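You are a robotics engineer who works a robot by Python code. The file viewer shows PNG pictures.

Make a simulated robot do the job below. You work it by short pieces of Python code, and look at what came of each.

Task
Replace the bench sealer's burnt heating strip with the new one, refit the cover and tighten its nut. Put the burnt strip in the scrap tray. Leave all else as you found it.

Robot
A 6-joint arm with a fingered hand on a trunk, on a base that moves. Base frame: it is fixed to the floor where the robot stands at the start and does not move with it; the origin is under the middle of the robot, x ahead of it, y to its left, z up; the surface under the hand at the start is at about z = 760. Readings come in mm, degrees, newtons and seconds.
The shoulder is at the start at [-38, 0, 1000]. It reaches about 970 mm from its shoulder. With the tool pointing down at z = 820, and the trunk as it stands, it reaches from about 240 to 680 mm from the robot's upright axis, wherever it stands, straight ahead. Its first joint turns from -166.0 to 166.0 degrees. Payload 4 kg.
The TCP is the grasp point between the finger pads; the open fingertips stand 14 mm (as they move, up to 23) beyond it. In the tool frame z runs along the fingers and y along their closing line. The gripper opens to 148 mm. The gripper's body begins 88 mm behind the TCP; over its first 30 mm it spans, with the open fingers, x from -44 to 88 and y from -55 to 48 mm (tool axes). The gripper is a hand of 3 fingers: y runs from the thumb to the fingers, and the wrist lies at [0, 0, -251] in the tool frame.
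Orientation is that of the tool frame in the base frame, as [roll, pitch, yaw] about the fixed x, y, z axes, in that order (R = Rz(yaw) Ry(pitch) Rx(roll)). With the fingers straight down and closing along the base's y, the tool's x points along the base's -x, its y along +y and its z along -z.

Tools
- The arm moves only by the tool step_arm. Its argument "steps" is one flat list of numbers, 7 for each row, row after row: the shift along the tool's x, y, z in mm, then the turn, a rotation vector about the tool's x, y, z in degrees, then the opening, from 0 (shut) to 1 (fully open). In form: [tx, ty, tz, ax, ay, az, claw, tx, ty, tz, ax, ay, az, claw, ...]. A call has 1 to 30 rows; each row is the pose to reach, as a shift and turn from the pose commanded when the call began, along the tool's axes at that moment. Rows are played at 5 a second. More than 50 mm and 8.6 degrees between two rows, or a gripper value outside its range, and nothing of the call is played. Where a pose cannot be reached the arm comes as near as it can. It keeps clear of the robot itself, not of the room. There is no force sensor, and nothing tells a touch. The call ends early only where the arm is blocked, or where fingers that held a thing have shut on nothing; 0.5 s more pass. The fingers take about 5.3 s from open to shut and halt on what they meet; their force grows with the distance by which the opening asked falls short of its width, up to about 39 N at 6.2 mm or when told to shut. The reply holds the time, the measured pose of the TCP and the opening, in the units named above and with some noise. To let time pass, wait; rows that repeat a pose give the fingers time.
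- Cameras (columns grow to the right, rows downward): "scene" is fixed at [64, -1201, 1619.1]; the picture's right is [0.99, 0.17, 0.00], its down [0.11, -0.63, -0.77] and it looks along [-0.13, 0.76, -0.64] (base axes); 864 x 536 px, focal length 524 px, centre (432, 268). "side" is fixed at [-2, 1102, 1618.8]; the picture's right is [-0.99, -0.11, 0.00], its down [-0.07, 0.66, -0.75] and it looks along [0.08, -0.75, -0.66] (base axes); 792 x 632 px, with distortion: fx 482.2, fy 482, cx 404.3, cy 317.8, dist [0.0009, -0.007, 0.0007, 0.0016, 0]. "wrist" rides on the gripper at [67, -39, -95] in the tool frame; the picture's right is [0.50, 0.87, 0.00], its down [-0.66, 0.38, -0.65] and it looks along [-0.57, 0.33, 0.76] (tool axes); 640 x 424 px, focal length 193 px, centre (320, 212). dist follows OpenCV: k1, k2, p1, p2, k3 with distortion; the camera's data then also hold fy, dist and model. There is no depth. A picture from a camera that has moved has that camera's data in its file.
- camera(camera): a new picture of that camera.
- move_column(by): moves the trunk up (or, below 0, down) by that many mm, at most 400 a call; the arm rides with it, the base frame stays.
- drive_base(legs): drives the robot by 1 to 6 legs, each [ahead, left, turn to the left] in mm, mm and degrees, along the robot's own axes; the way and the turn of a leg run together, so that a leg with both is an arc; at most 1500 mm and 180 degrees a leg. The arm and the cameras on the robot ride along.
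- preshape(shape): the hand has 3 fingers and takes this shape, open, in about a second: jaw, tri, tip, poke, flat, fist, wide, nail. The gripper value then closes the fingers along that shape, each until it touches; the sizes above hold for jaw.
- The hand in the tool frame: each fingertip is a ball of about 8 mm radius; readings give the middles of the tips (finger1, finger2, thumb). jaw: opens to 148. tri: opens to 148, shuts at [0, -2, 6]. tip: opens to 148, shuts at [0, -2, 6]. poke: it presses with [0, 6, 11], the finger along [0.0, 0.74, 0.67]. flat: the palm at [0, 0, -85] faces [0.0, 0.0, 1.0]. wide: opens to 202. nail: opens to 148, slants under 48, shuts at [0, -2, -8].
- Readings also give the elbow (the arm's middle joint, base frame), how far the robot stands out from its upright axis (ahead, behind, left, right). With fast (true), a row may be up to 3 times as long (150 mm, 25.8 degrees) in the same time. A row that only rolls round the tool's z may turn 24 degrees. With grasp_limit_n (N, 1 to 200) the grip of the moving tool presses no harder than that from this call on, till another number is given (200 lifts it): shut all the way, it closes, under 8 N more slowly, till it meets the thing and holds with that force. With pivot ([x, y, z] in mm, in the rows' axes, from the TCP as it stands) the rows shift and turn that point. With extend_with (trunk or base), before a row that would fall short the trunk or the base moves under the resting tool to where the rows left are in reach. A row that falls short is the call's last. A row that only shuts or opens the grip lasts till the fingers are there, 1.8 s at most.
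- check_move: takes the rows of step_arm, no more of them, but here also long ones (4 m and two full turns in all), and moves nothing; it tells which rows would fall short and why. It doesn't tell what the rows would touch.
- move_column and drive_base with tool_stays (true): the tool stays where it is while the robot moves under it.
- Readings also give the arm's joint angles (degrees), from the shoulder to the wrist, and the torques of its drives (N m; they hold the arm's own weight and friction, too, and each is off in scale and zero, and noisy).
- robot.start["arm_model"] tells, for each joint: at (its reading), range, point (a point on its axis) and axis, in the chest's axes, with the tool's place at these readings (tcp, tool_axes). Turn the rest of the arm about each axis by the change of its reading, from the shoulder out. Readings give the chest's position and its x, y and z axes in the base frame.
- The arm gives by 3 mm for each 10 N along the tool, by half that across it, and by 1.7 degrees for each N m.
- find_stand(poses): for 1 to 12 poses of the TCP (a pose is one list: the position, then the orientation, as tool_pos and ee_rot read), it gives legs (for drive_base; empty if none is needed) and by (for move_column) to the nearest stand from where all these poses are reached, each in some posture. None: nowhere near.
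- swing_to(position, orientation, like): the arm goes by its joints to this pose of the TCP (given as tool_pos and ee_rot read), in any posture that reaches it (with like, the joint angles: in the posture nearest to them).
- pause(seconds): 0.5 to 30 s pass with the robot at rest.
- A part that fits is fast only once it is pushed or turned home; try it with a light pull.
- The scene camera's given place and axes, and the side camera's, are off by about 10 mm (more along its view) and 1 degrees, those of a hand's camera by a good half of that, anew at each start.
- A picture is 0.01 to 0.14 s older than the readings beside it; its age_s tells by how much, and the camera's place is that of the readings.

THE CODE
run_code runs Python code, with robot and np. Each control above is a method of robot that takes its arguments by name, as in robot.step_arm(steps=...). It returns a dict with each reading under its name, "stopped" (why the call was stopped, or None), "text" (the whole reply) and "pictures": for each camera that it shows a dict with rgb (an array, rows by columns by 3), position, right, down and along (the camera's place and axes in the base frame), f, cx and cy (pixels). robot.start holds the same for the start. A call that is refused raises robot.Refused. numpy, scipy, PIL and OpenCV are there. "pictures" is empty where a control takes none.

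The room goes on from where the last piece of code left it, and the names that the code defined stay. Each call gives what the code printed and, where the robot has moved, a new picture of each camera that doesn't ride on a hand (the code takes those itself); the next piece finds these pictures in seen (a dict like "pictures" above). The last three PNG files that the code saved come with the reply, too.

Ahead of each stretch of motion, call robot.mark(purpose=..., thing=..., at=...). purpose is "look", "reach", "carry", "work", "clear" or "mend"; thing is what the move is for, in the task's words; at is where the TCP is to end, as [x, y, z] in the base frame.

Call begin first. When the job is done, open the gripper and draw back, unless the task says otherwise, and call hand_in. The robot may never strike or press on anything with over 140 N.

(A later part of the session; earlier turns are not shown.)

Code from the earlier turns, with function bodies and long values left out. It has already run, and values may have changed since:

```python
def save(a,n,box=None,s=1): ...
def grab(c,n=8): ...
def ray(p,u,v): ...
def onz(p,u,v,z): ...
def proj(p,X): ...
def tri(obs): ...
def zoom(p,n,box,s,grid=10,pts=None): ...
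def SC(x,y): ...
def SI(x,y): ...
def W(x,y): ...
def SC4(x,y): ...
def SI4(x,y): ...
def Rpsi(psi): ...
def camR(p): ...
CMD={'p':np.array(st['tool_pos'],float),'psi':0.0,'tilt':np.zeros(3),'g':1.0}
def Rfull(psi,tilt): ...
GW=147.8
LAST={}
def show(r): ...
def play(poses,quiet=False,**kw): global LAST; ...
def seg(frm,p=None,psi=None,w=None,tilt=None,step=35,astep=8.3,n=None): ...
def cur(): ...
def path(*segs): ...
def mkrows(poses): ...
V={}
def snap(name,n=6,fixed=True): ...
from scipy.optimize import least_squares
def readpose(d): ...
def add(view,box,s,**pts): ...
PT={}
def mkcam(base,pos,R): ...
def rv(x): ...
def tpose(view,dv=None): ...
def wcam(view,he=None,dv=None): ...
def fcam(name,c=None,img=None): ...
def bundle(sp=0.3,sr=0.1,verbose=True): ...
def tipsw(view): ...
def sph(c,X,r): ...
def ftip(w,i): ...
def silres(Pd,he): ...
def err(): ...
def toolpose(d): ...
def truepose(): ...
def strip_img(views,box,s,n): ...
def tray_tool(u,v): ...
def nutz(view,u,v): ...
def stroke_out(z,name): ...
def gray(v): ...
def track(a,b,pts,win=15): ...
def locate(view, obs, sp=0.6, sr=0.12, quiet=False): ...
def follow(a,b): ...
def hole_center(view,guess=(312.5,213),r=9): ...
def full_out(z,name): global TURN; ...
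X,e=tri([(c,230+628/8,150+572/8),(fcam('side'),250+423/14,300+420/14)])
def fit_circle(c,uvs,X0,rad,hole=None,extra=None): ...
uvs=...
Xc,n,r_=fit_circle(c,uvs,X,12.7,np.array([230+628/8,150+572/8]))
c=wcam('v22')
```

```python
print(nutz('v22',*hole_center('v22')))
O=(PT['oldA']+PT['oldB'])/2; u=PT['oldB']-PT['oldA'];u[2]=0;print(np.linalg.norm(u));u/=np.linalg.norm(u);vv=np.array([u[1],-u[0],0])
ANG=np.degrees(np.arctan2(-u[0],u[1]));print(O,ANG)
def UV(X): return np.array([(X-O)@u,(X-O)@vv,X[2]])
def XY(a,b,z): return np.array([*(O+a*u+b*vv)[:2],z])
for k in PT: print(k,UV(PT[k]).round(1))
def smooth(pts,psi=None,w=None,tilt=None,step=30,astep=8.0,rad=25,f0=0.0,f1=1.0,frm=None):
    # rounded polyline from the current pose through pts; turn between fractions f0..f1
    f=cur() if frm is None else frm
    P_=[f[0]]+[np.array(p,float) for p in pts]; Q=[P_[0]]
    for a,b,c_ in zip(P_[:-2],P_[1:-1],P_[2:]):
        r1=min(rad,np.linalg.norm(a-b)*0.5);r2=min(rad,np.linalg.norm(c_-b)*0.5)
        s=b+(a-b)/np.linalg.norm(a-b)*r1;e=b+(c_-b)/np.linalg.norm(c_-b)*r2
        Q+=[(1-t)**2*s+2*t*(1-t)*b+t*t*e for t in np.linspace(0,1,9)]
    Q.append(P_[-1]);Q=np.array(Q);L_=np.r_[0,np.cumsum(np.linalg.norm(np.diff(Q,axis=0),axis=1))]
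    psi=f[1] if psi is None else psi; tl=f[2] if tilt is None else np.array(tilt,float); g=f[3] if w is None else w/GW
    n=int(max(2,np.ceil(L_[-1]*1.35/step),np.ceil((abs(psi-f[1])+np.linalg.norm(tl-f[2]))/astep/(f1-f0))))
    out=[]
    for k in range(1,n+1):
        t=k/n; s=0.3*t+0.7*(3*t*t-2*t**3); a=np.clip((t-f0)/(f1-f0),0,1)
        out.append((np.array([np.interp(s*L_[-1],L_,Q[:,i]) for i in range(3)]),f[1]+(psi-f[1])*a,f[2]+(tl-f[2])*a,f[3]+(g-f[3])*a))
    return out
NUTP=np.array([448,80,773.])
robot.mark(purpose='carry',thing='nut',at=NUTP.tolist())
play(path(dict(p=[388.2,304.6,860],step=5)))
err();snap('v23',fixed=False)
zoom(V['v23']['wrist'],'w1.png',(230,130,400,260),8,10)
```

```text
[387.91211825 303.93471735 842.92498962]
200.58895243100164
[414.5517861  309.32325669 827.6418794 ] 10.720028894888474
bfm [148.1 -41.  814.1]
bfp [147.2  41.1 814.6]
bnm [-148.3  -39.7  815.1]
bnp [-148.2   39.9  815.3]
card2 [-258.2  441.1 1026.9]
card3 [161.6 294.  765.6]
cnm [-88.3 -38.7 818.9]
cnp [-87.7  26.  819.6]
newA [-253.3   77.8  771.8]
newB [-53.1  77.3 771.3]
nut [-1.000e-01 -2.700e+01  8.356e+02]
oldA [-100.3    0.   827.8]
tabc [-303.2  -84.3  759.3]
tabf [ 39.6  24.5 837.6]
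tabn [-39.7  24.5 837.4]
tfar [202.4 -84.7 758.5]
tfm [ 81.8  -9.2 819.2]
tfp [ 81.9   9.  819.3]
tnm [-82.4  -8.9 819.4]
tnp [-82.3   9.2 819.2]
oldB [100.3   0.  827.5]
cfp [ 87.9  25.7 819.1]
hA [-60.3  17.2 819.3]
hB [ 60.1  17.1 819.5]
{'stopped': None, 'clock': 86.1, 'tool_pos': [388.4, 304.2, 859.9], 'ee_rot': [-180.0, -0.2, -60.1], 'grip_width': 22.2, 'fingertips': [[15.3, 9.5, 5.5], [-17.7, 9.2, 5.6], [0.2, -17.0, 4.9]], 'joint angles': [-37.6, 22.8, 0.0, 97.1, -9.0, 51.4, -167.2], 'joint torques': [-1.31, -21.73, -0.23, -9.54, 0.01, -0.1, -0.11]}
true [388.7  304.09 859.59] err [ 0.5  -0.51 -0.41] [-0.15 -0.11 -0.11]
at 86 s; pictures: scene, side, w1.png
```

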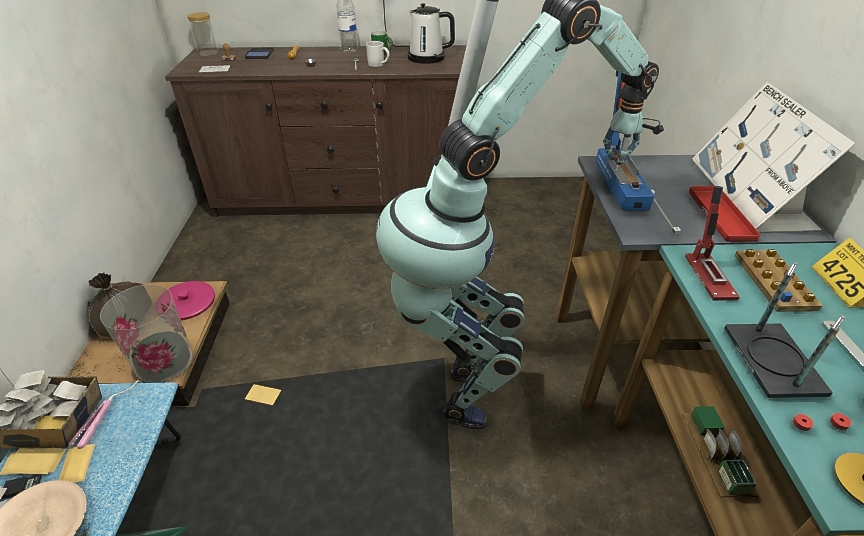

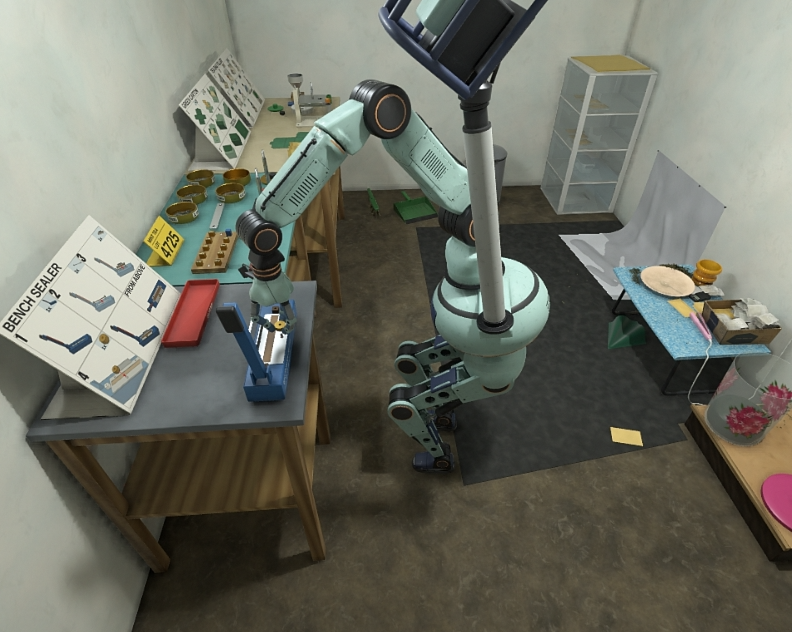

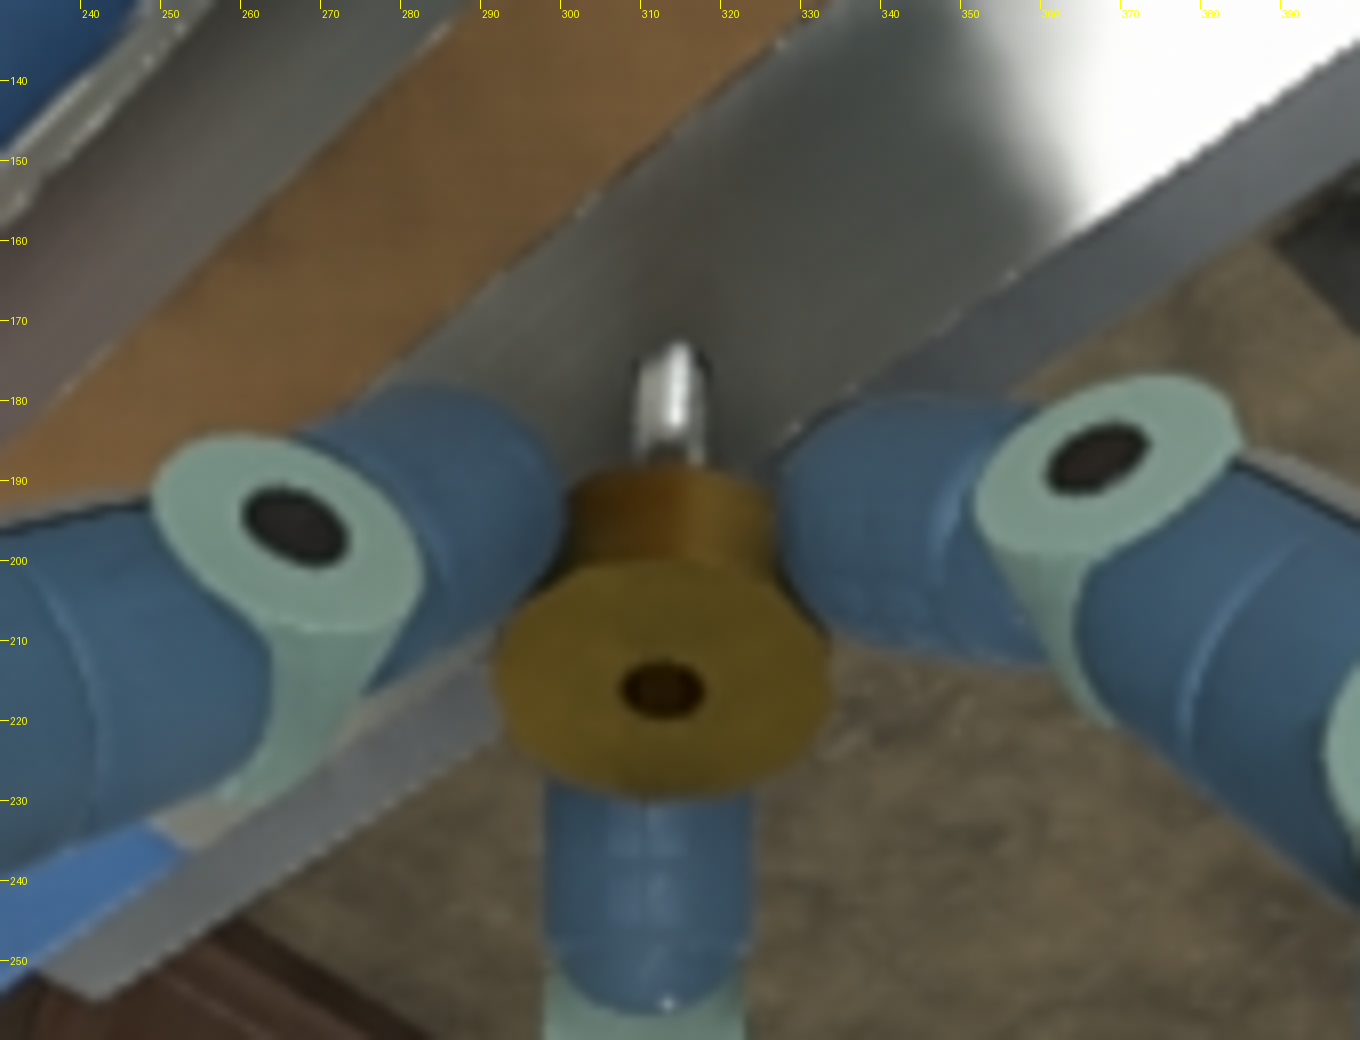

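```python
ps=smooth([[390,296,872],[448,80,872],[448,80,782]],psi=10,rad=45,f1=0.85)
ps+=seg(ps[-1],p=[448,80,773.2],n=2)
print(robot.check_move(steps=mkrows(ps))['text'])
play(ps);err();snap('v24')
c=wcam('v24')
zoom(c,'w1.png',(230,130,400,260),8,10)
zoom(c,'w2.png',(0,0,640,424),2,50,[proj(c,PT[k]) for k in PT])
```

```text
every row is in reach
fingertips at the last pose, as now bent (base frame): [[431.0, 87.0, 768.0], [464.0, 92.0, 767.0], [450.0, 63.0, 768.0]]
{'stopped': None, 'clock': 90.4, 'tool_pos': [447.5, 79.3, 775.2], 'ee_rot': [179.9, 0.3, -169.7], 'grip_width': 22.6, 'fingertips': [[15.2, 9.4, 5.2], [-17.4, 9.3, 5.1], [0.2, -17.0, 4.9]], 'joint angles': [-9.5, 25.3, 0.0, 106.7, -3.0, 36.5, -88.4], 'joint torques': [-0.44, -19.89, -0.25, -5.39, 0.04, -0.17, -0.1]}
true [447.37  79.29 773.93] err [-0.63 -0.71  0.73] [ 0.08 -0.3   0.25]
at 90 s; pictures: scene, side, w1.png, w2.png
```

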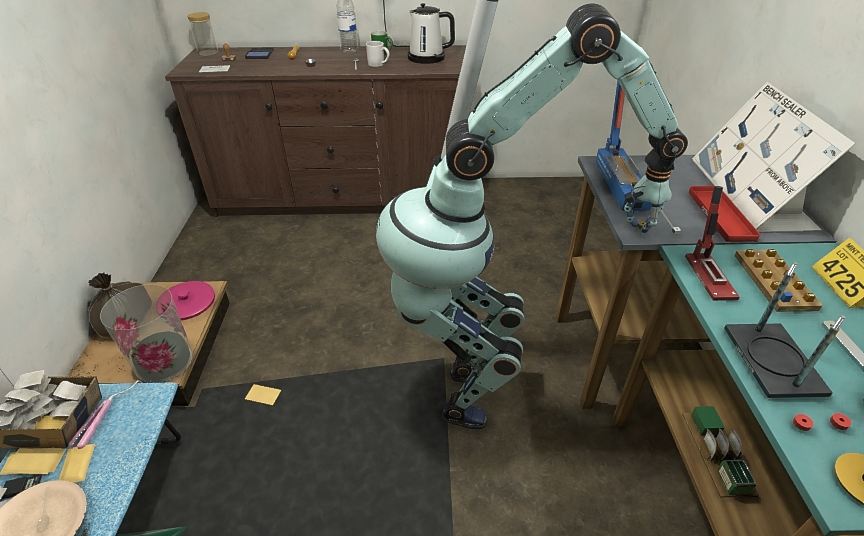

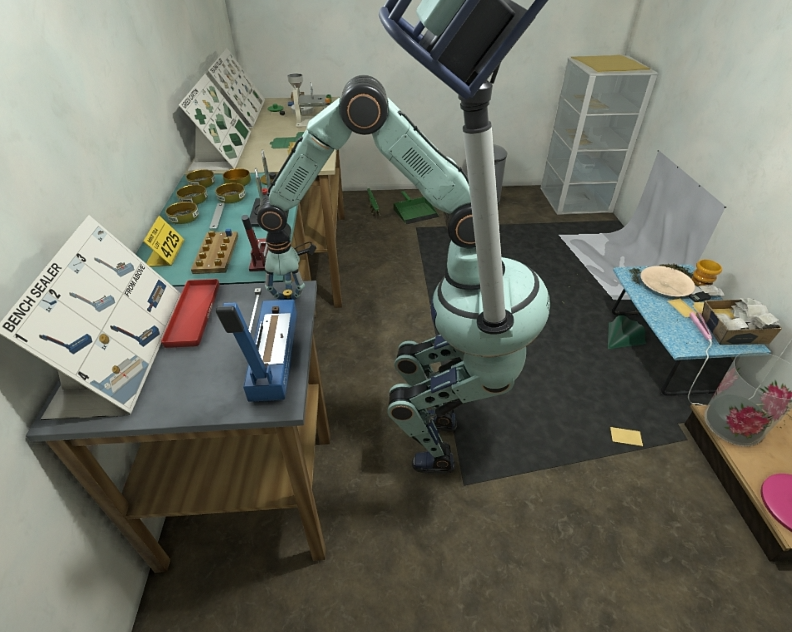

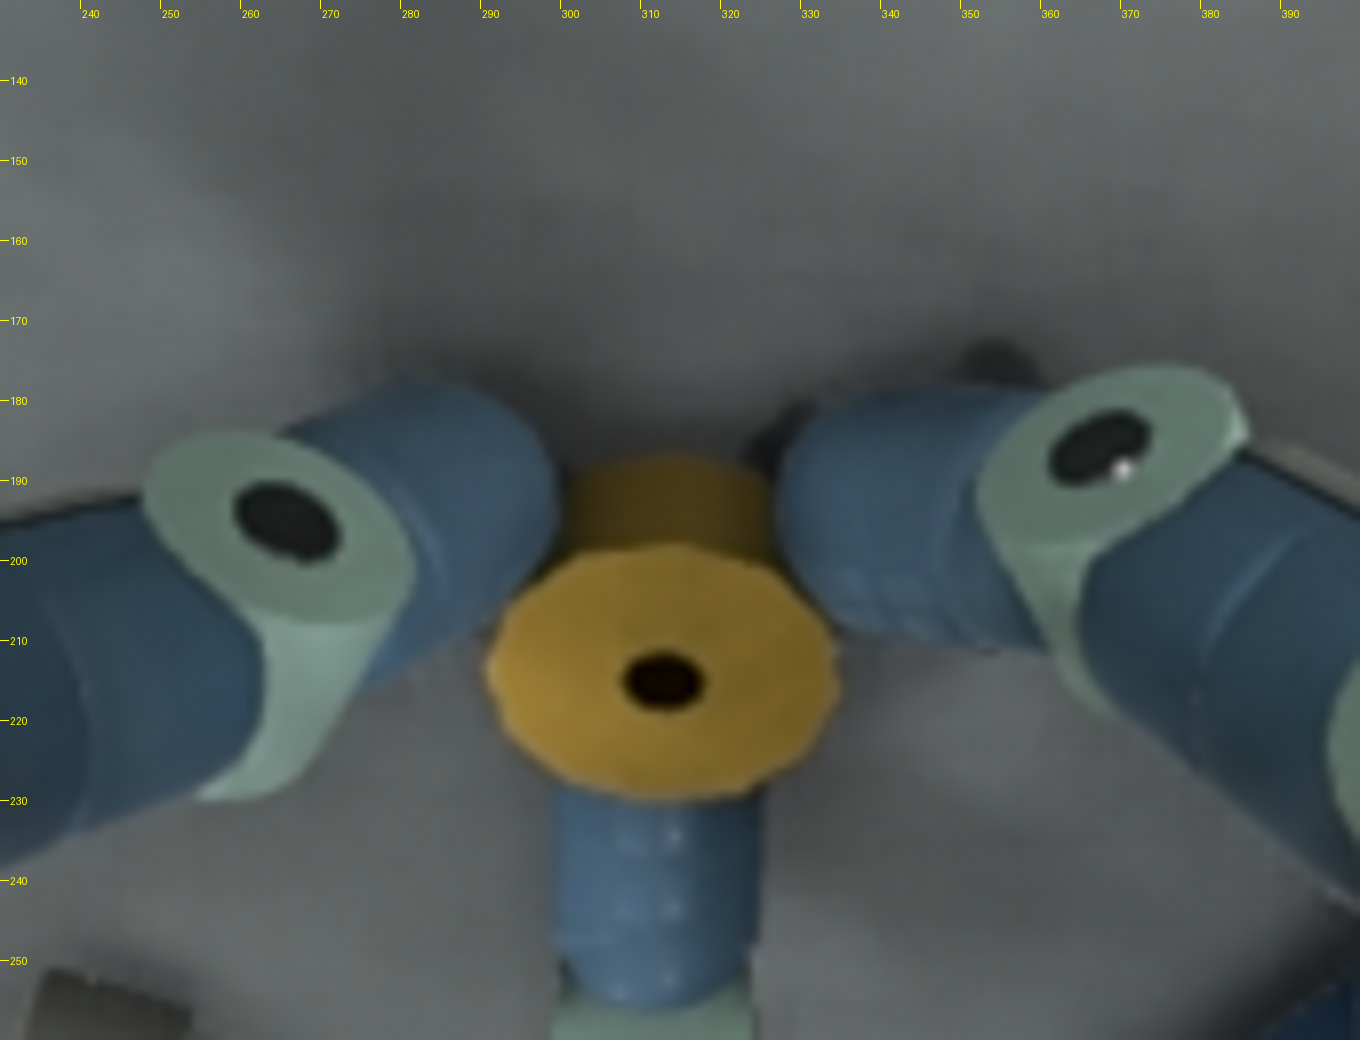

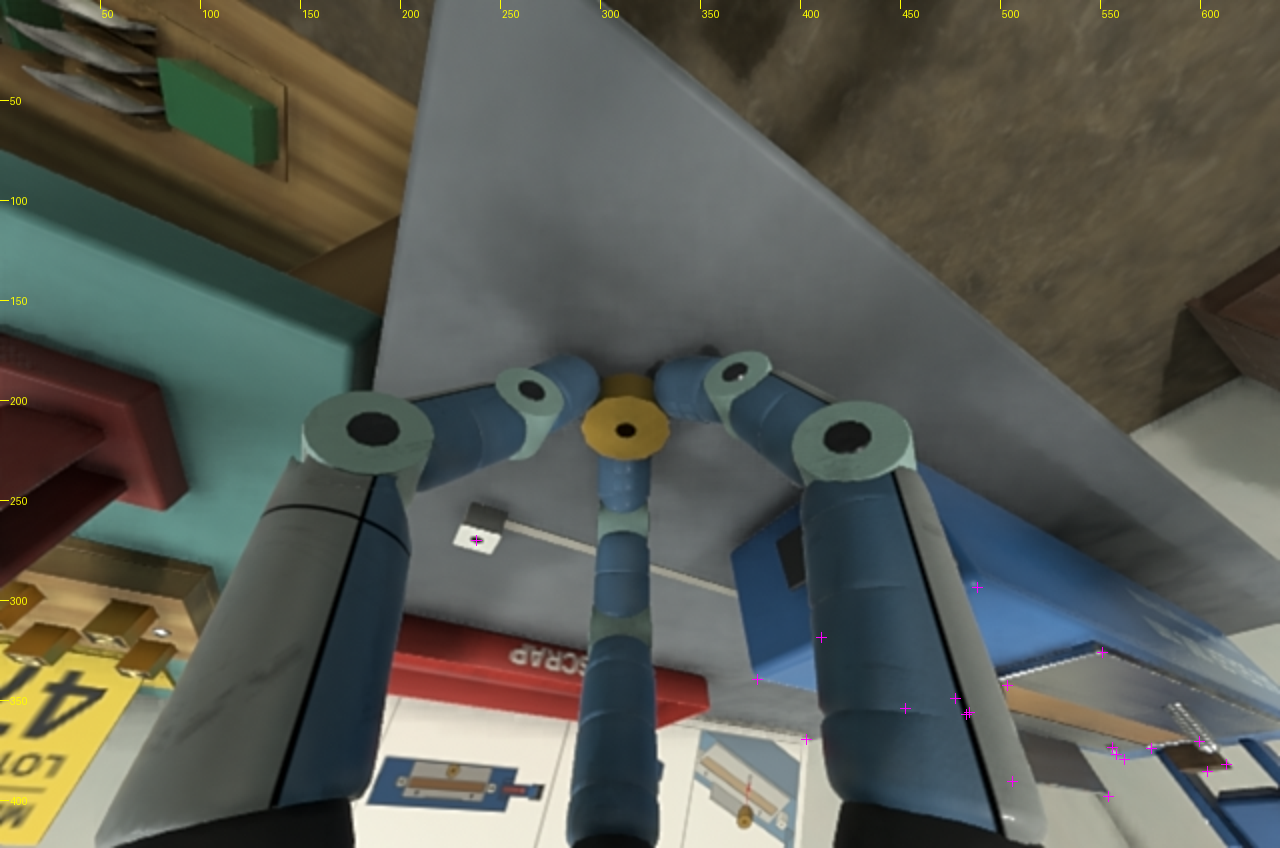

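```python
PSI=ANG-90
robot.mark(purpose='clear',thing='nut',at=[448,80,800])
play(path(dict(w=42,n=1),dict(p=[448,80,800],n=2)),quiet=True); snap('v25',fixed=False)
TAB=XY(0,27,835.5)
robot.mark(purpose='reach',thing='cover',at=TAB.tolist())
ps=smooth([[448,80,885],XY(0,27,885),XY(0,27,862)],psi=PSI,w=30,rad=45,f0=0.15)
play(ps);err();snap('v26')
c=wcam('v26')
zoom(V['v25']['wrist'],'w1.png',(200,130,400,280),7,10)
zoom(c,'w2.png',(0,0,640,424),2,50,[proj(c,PT[k]) for k in PT])
```

```text
{'stopped': None, 'clock': 95.6, 'tool_pos': [441.1, 312.0, 862.2], 'ee_rot': [-179.8, 0.0, 100.7], 'grip_width': 27.9, 'fingertips': [[19.2, 11.5, 6.1], [-18.9, 10.6, 5.9], [0.1, -22.5, 6.4]], 'joint angles': [-35.0, 28.9, 0.0, 84.9, -7.7, 57.3, 28.0], 'joint torques': [-1.15, -25.04, -0.4, -8.58, 0.19, -0.22, -0.08]}
true [440.45 312.47 862.04] err [-0.63 -1.88  0.04] [-0.06  0.21 -0.02]
at 96 s; pictures: scene, side, w1.png, w2.png
```

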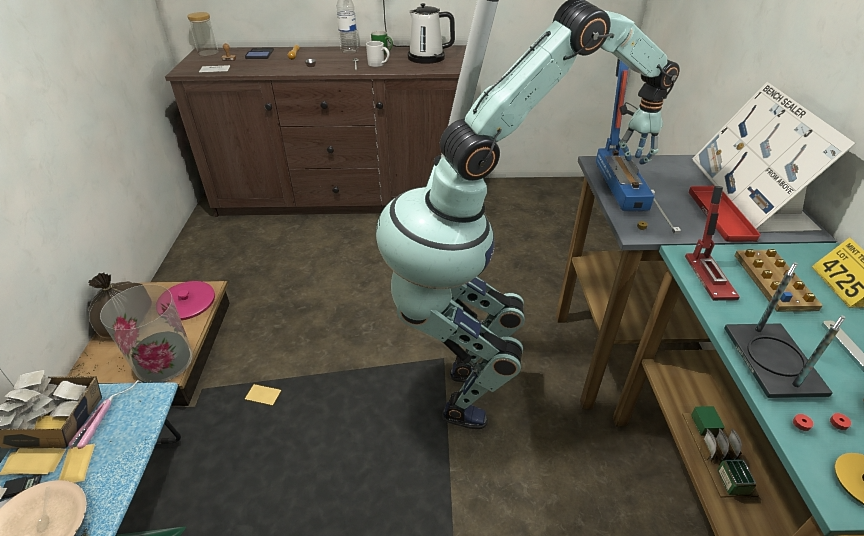

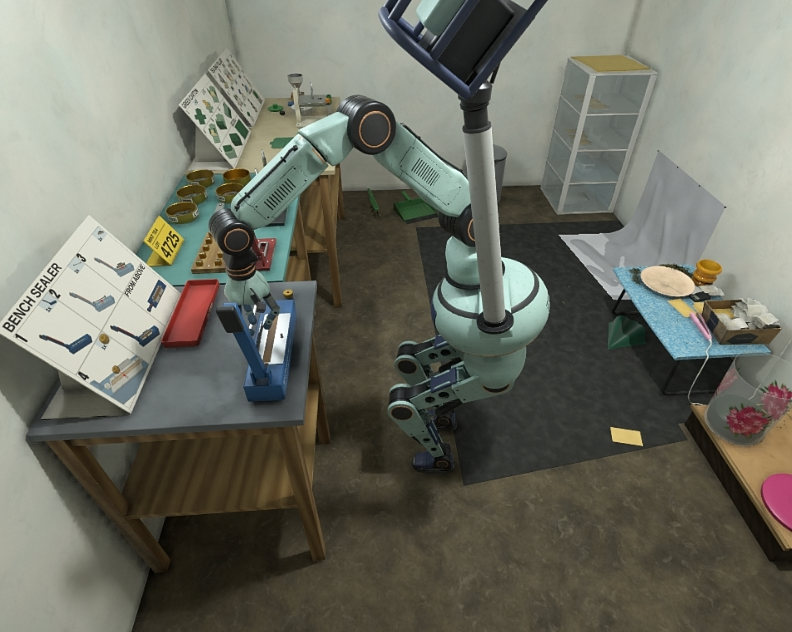

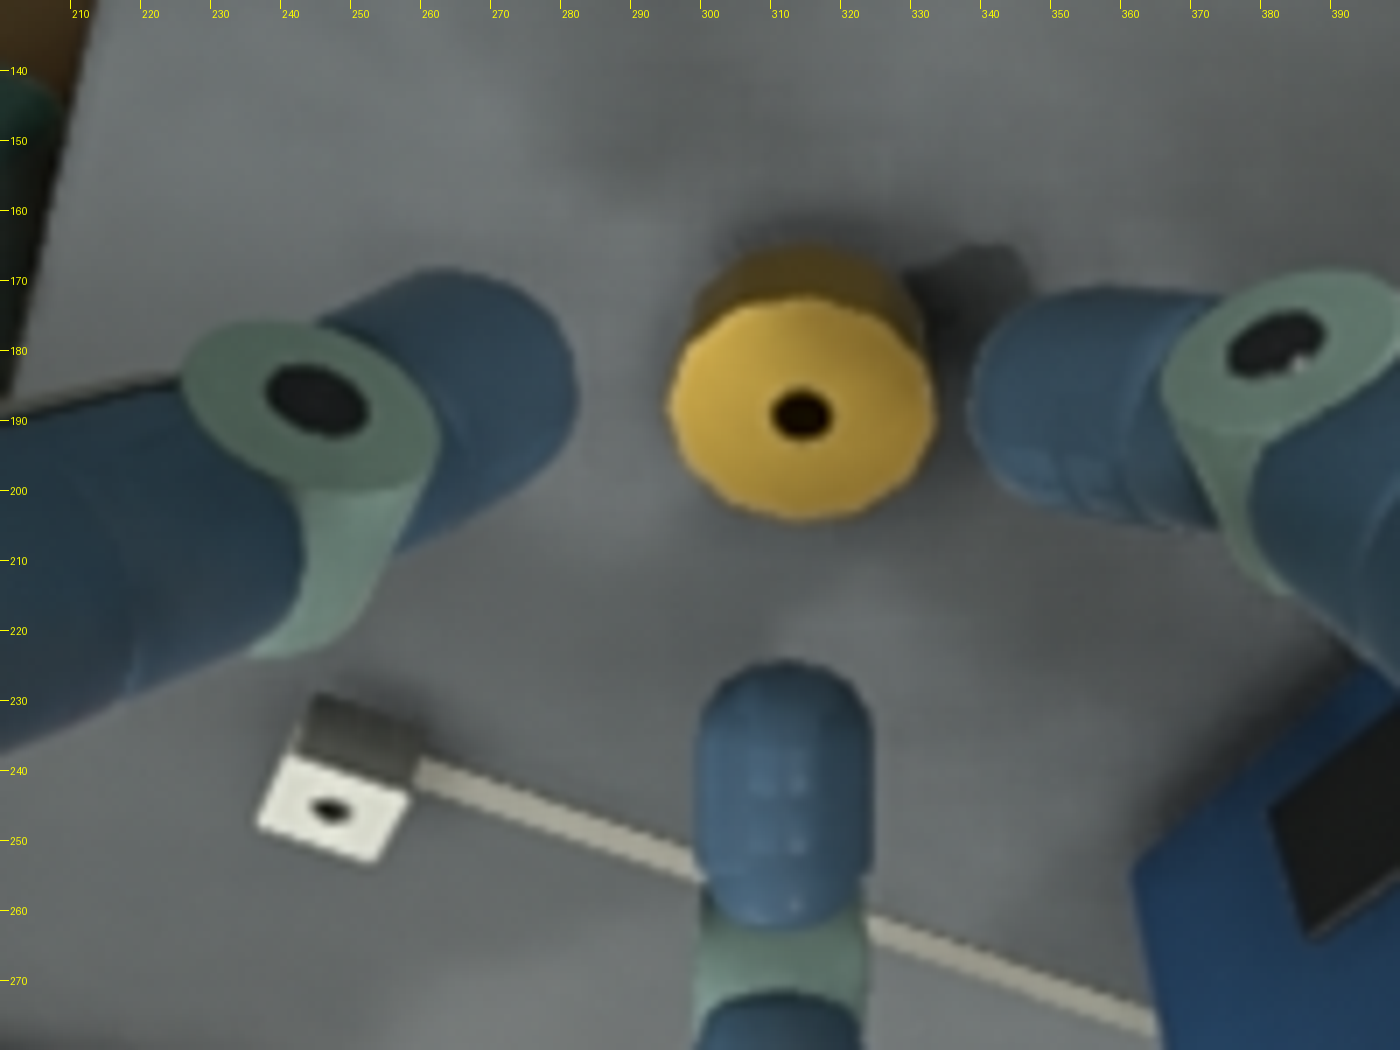

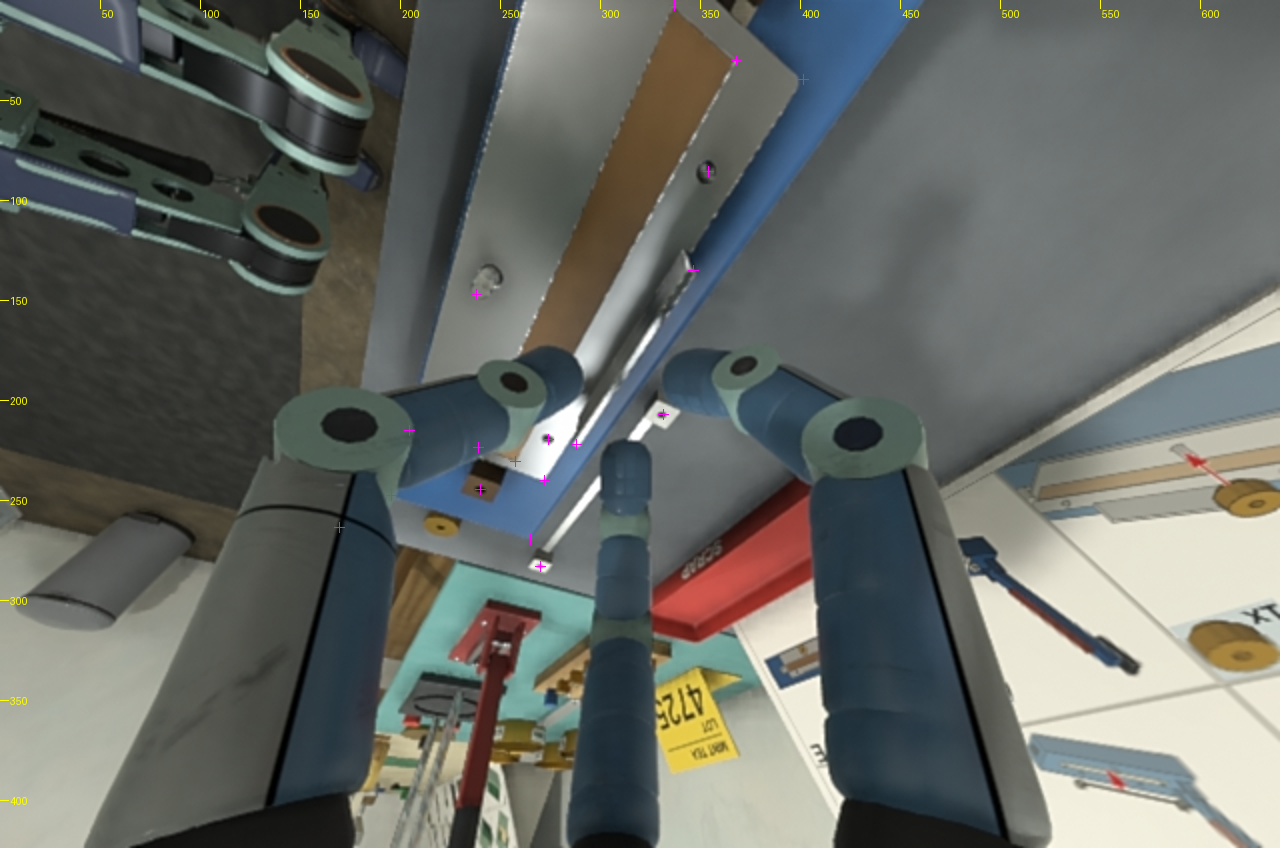

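```python
play(path(dict(p=TAB+[0.4,1.0,0],step=9)));err();snap('v27',fixed=False)
play(path(dict(w=0,n=1),dict(n=1)),grasp_limit_n=18);err();snap('v28')
c=wcam('v27')
zoom(c,'w1.png',(180,0,440,290),4,10,[proj(c,PT[k]) for k in PT])
c=wcam('v28')
zoom(c,'w2.png',(180,0,440,290),4,10,[proj(c,PT[k]) for k in PT])
```

```text
{'stopped': None, 'clock': 96.6, 'tool_pos': [440.8, 314.7, 834.5], 'ee_rot': [-179.8, 0.0, 100.8], 'grip_width': 29.7, 'fingertips': [[19.2, 11.5, 6.1], [-20.3, 11.8, 6.5], [0.1, -22.5, 6.4]], 'joint angles': [-34.8, 31.1, 0.0, 85.9, -7.9, 54.2, 28.2], 'joint torques': [-1.21, -25.42, -0.14, -8.49, 0.0, -0.22, -0.05]}
true [440.74 314.43 835.1 ] err [-0.74 -0.92 -0.4 ] [-0.05  0.19  0.09]
{'stopped': None, 'clock': 98.8, 'tool_pos': [440.6, 314.7, 834.6], 'ee_rot': [-179.8, 0.0, 100.8], 'grip_width': 3.3, 'fingertips': [[5.2, 4.2, 4.5], [-5.7, 4.5, 5.0], [-0.4, -9.0, 5.0]], 'joint angles': [-34.8, 31.1, 0.0, 85.9, -8.0, 54.1, 28.2], 'joint torques': [-1.12, -25.34, -0.01, -9.45, 0.13, -0.09, -0.1]}
true [440.58 314.4  835.2 ] err [-0.9  -0.94 -0.3 ] [-0.04  0.18  0.1 ]
at 99 s; pictures: scene, side, w1.png, w2.png
```

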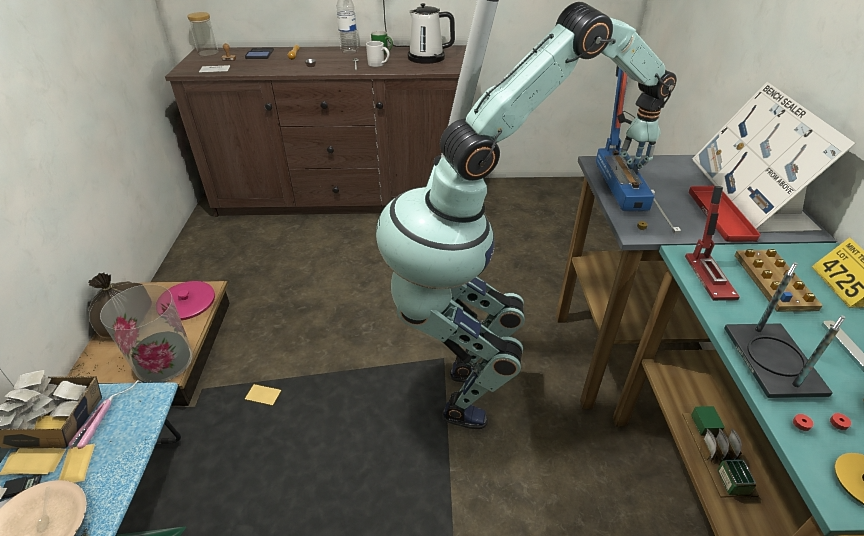

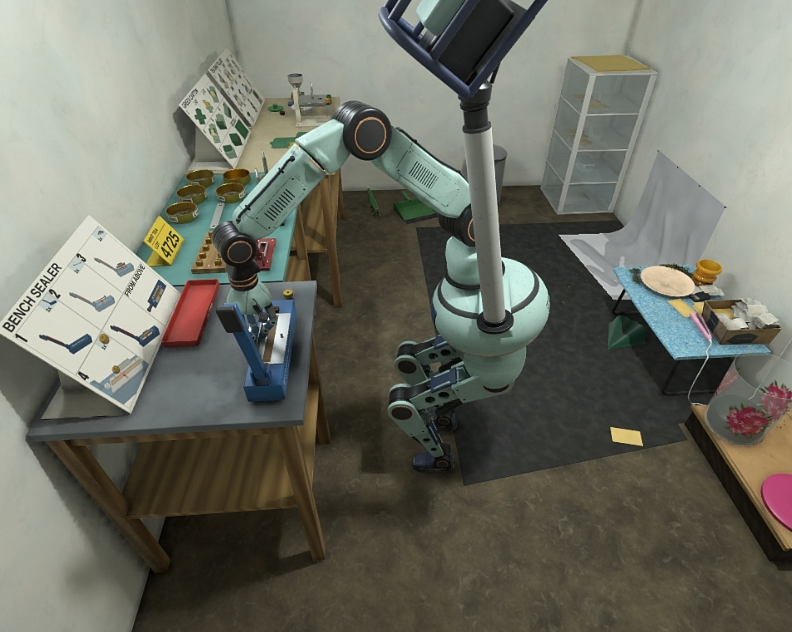

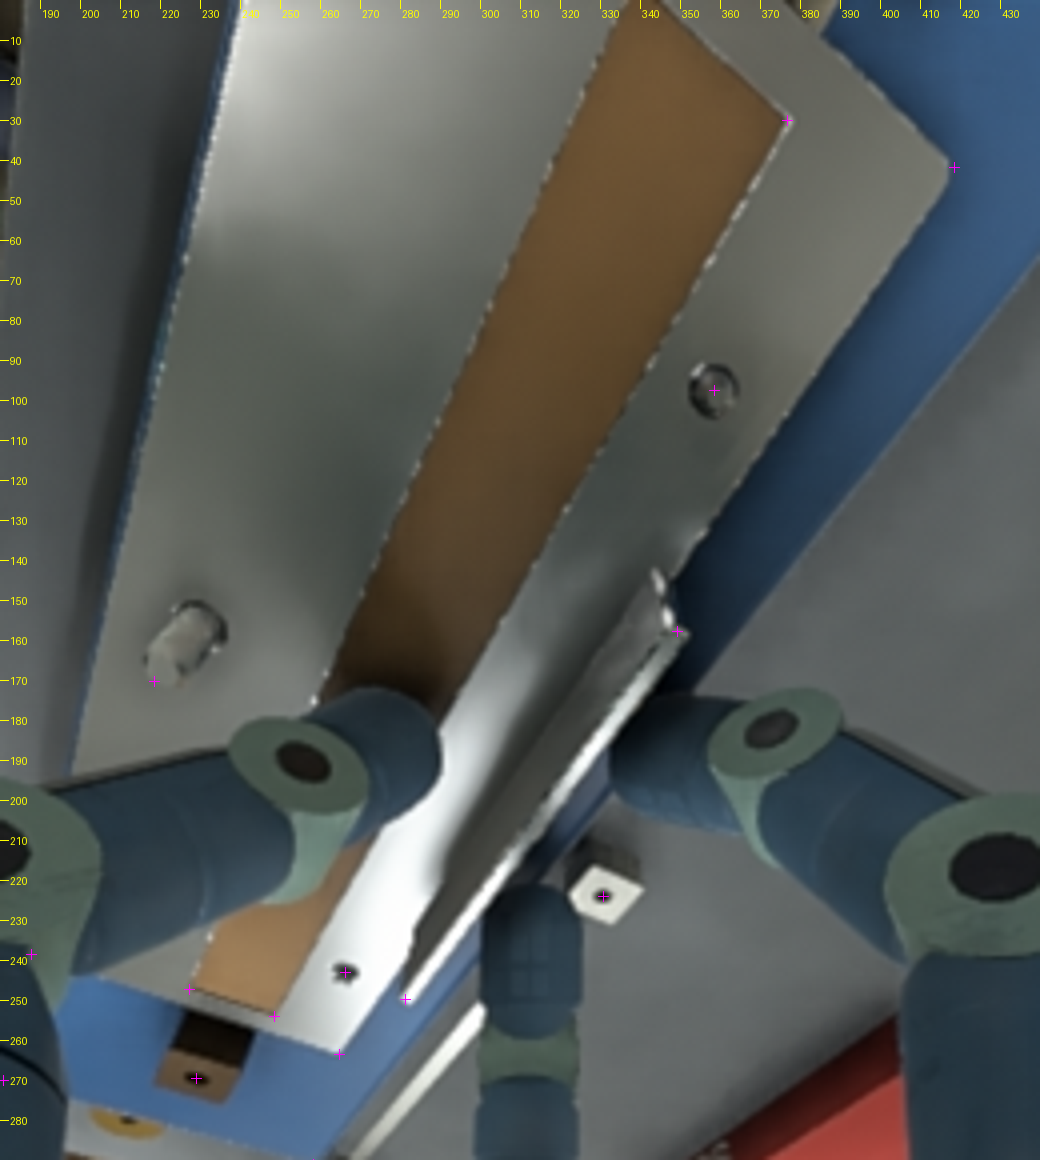

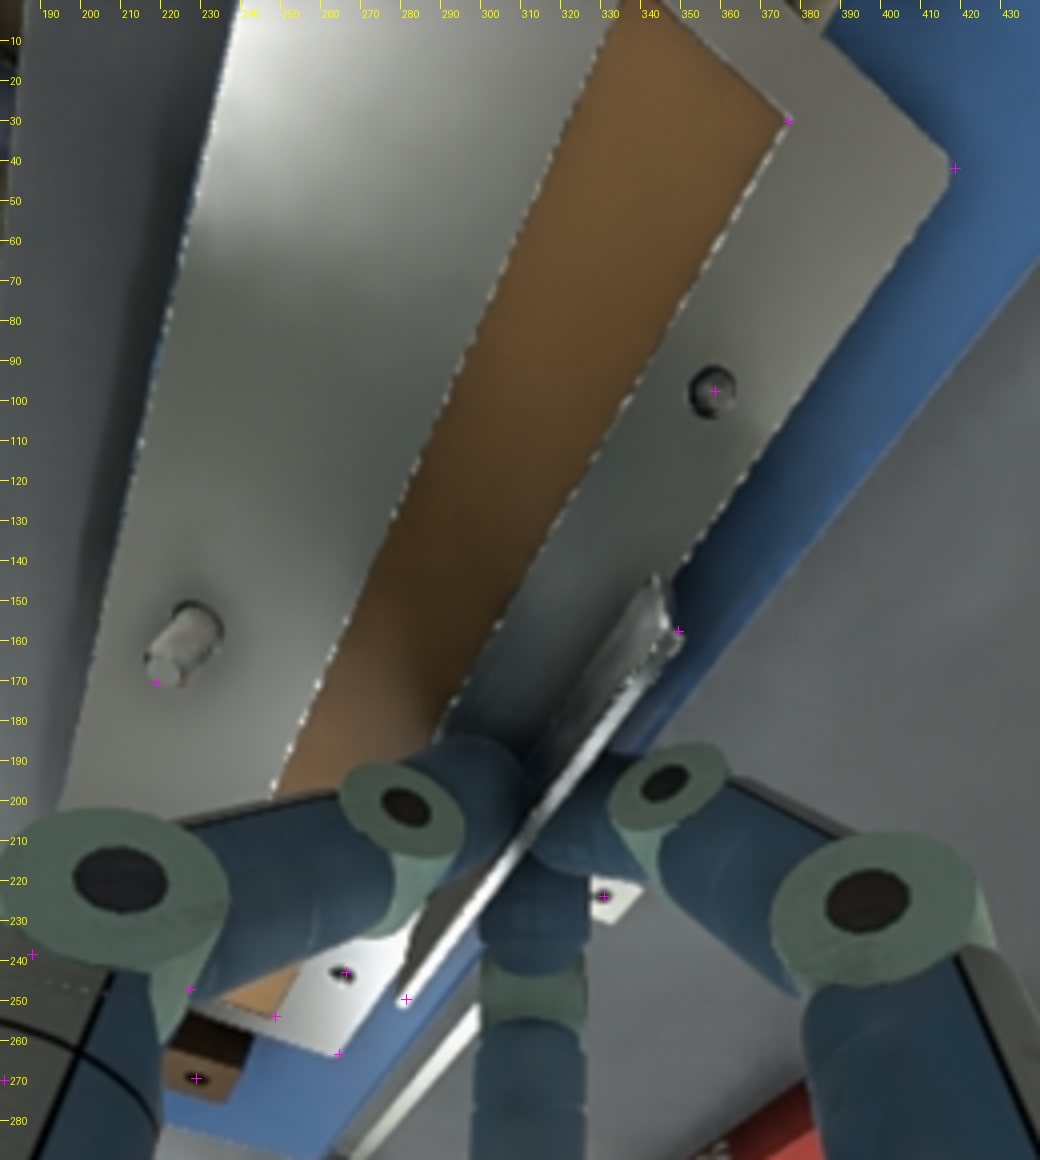

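```python
COVP=XY(55,120,778)
robot.mark(purpose='carry',thing='cover',at=COVP.tolist())
play(path(dict(p=CMD['p']+[0,0,9],step=3)));err();snap('v29')
c=wcam('v29')
zoom(c,'w2.png',(180,0,440,290),4,10,[proj(c,PT[k]) for k in PT])
zoom(V['v29']['scene'],'sc.png',(590,135,660,205),12)
```

```text
{'stopped': None, 'clock': 99.7, 'tool_pos': [440.8, 314.4, 844.0], 'ee_rot': [-179.9, 0.0, 100.8], 'grip_width': 3.2, 'fingertips': [[5.2, 4.2, 4.5], [-5.7, 4.5, 5.0], [-0.4, -9.0, 5.0]], 'joint angles': [-34.9, 30.5, 0.0, 85.5, -7.9, 55.1, 28.1], 'joint torques': [-1.17, -27.11, -0.07, -9.64, -0.01, -0.12, -0.07]}
true [440.98 314.4  843.46] err [-0.5  -0.94 -1.04] [-0.06  0.1   0.05]
at 100 s; pictures: scene, side, w2.png, sc.png
```

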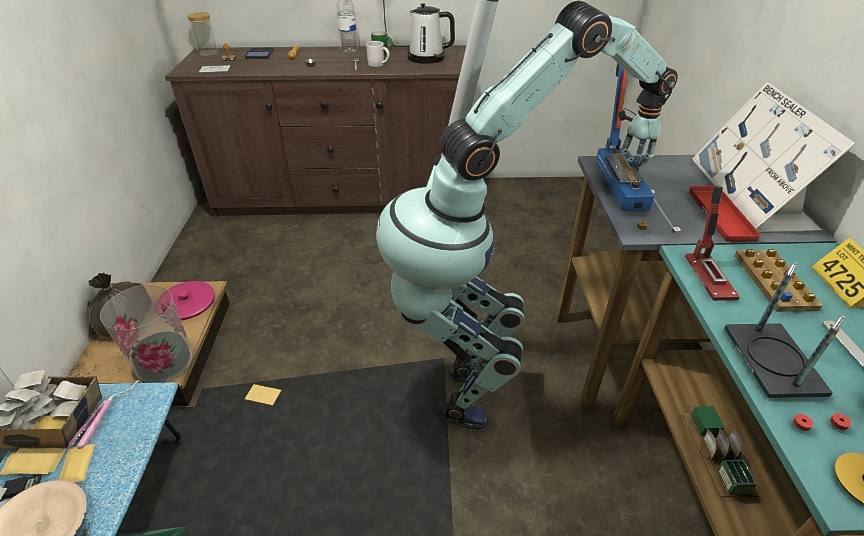

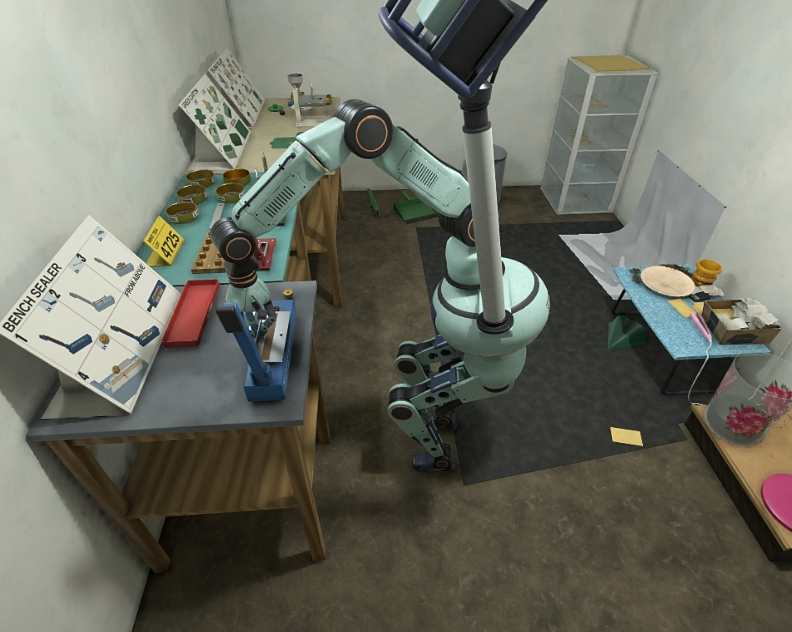

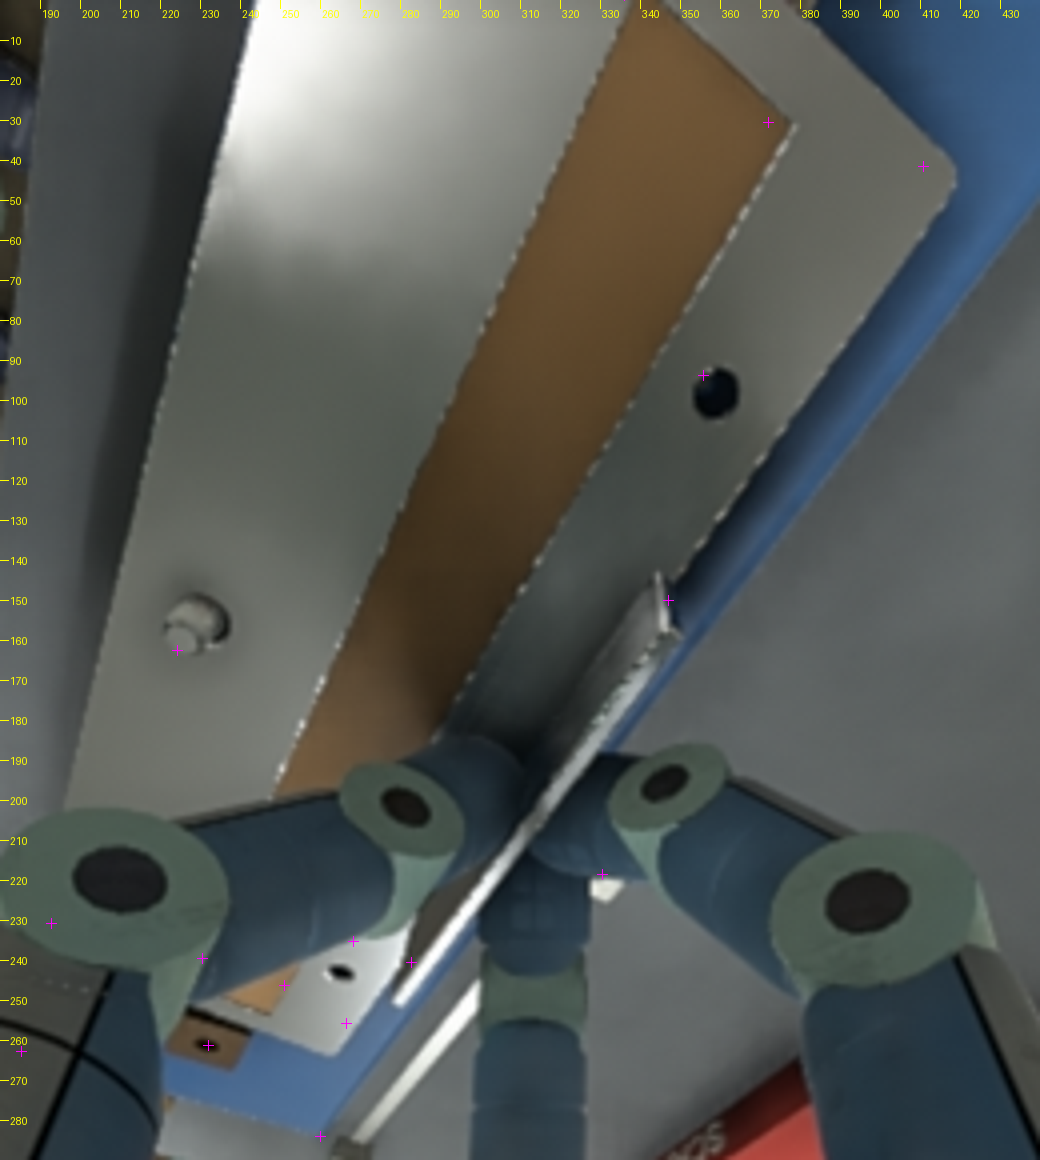

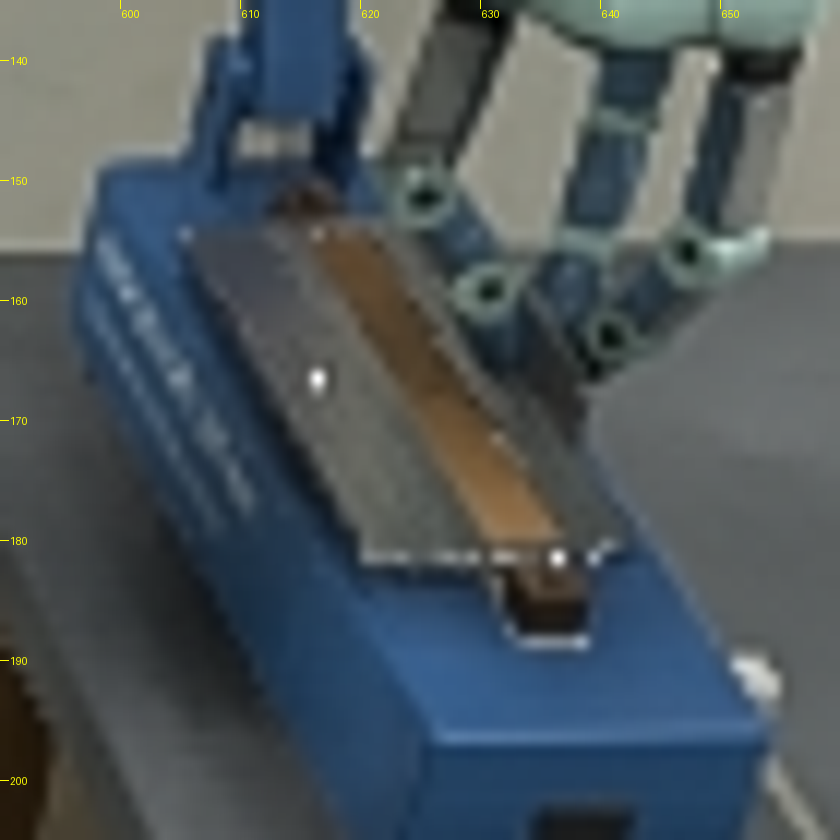

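```python
COVP=XY(60,124,779.0)
robot.mark(purpose='carry',thing='cover',at=COVP.tolist())
ps=path(dict(p=CMD['p']+[0,0,20],step=5))
ps2=smooth([XY(10,50,872),XY(60,124,866),XY(60,124,788)],rad=30,frm=ps[-1],step=25)
ps2+=seg(ps2[-1],p=COVP,n=3)
t=robot.check_move(steps=mkrows(ps+ps2))['text'];print(t)
assert 'every row' in t
play(ps);err();snap('v30',fixed=False)
zoom(wcam('v30'),'w1.png',(180,0,440,290),4,10)
if abs(LAST['grip_width']-3.2)<1.5 and abs(LAST['tool_pos'][2]-CMD['p'][2])<2.5:
    play(ps2);err();snap('v31')
    zoom(wcam('v31'),'w2.png',(0,0,640,424),2,50)
```

```text
every row is in reach
fingertips at the last pose, as now bent (base frame): [[528.0, 397.0, 775.0], [530.0, 387.0, 774.0], [516.0, 389.0, 774.0]]
{'stopped': None, 'clock': 101.0, 'tool_pos': [440.8, 313.4, 862.3], 'ee_rot': [-179.9, 0.0, 100.8], 'grip_width': 3.7, 'fingertips': [[5.2, 4.2, 4.5], [-5.7, 4.5, 5.0], [-0.4, -9.0, 5.0]], 'joint angles': [-35.2, 29.1, 0.0, 84.6, -7.7, 57.4, 28.1], 'joint torques': [-1.12, -25.82, 0.02, -8.74, 0.13, -0.11, -0.09]}
true [441.01 314.37 862.49] err [-0.47 -0.97 -2.01] [-0.03  0.09  0.07]
{'stopped': None, 'clock': 104.1, 'tool_pos': [525.2, 390.9, 779.8], 'ee_rot': [-179.8, 0.0, 100.8], 'grip_width': 3.1, 'fingertips': [[5.2, 4.2, 4.5], [-5.7, 4.5, 5.0], [-0.4, -9.0, 5.0]], 'joint angles': [-35.6, 54.7, 0.0, 49.2, -7.1, 67.2, 27.1], 'joint torques': [-1.94, -30.86, -0.37, -9.98, 0.18, 0.02, -0.12]}
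true [524.83 391.4  779.23] err [-0.4   0.05  0.23] [-0.05  0.21  0.05]
at 104 s; pictures: scene, side, w1.png, w2.png
```

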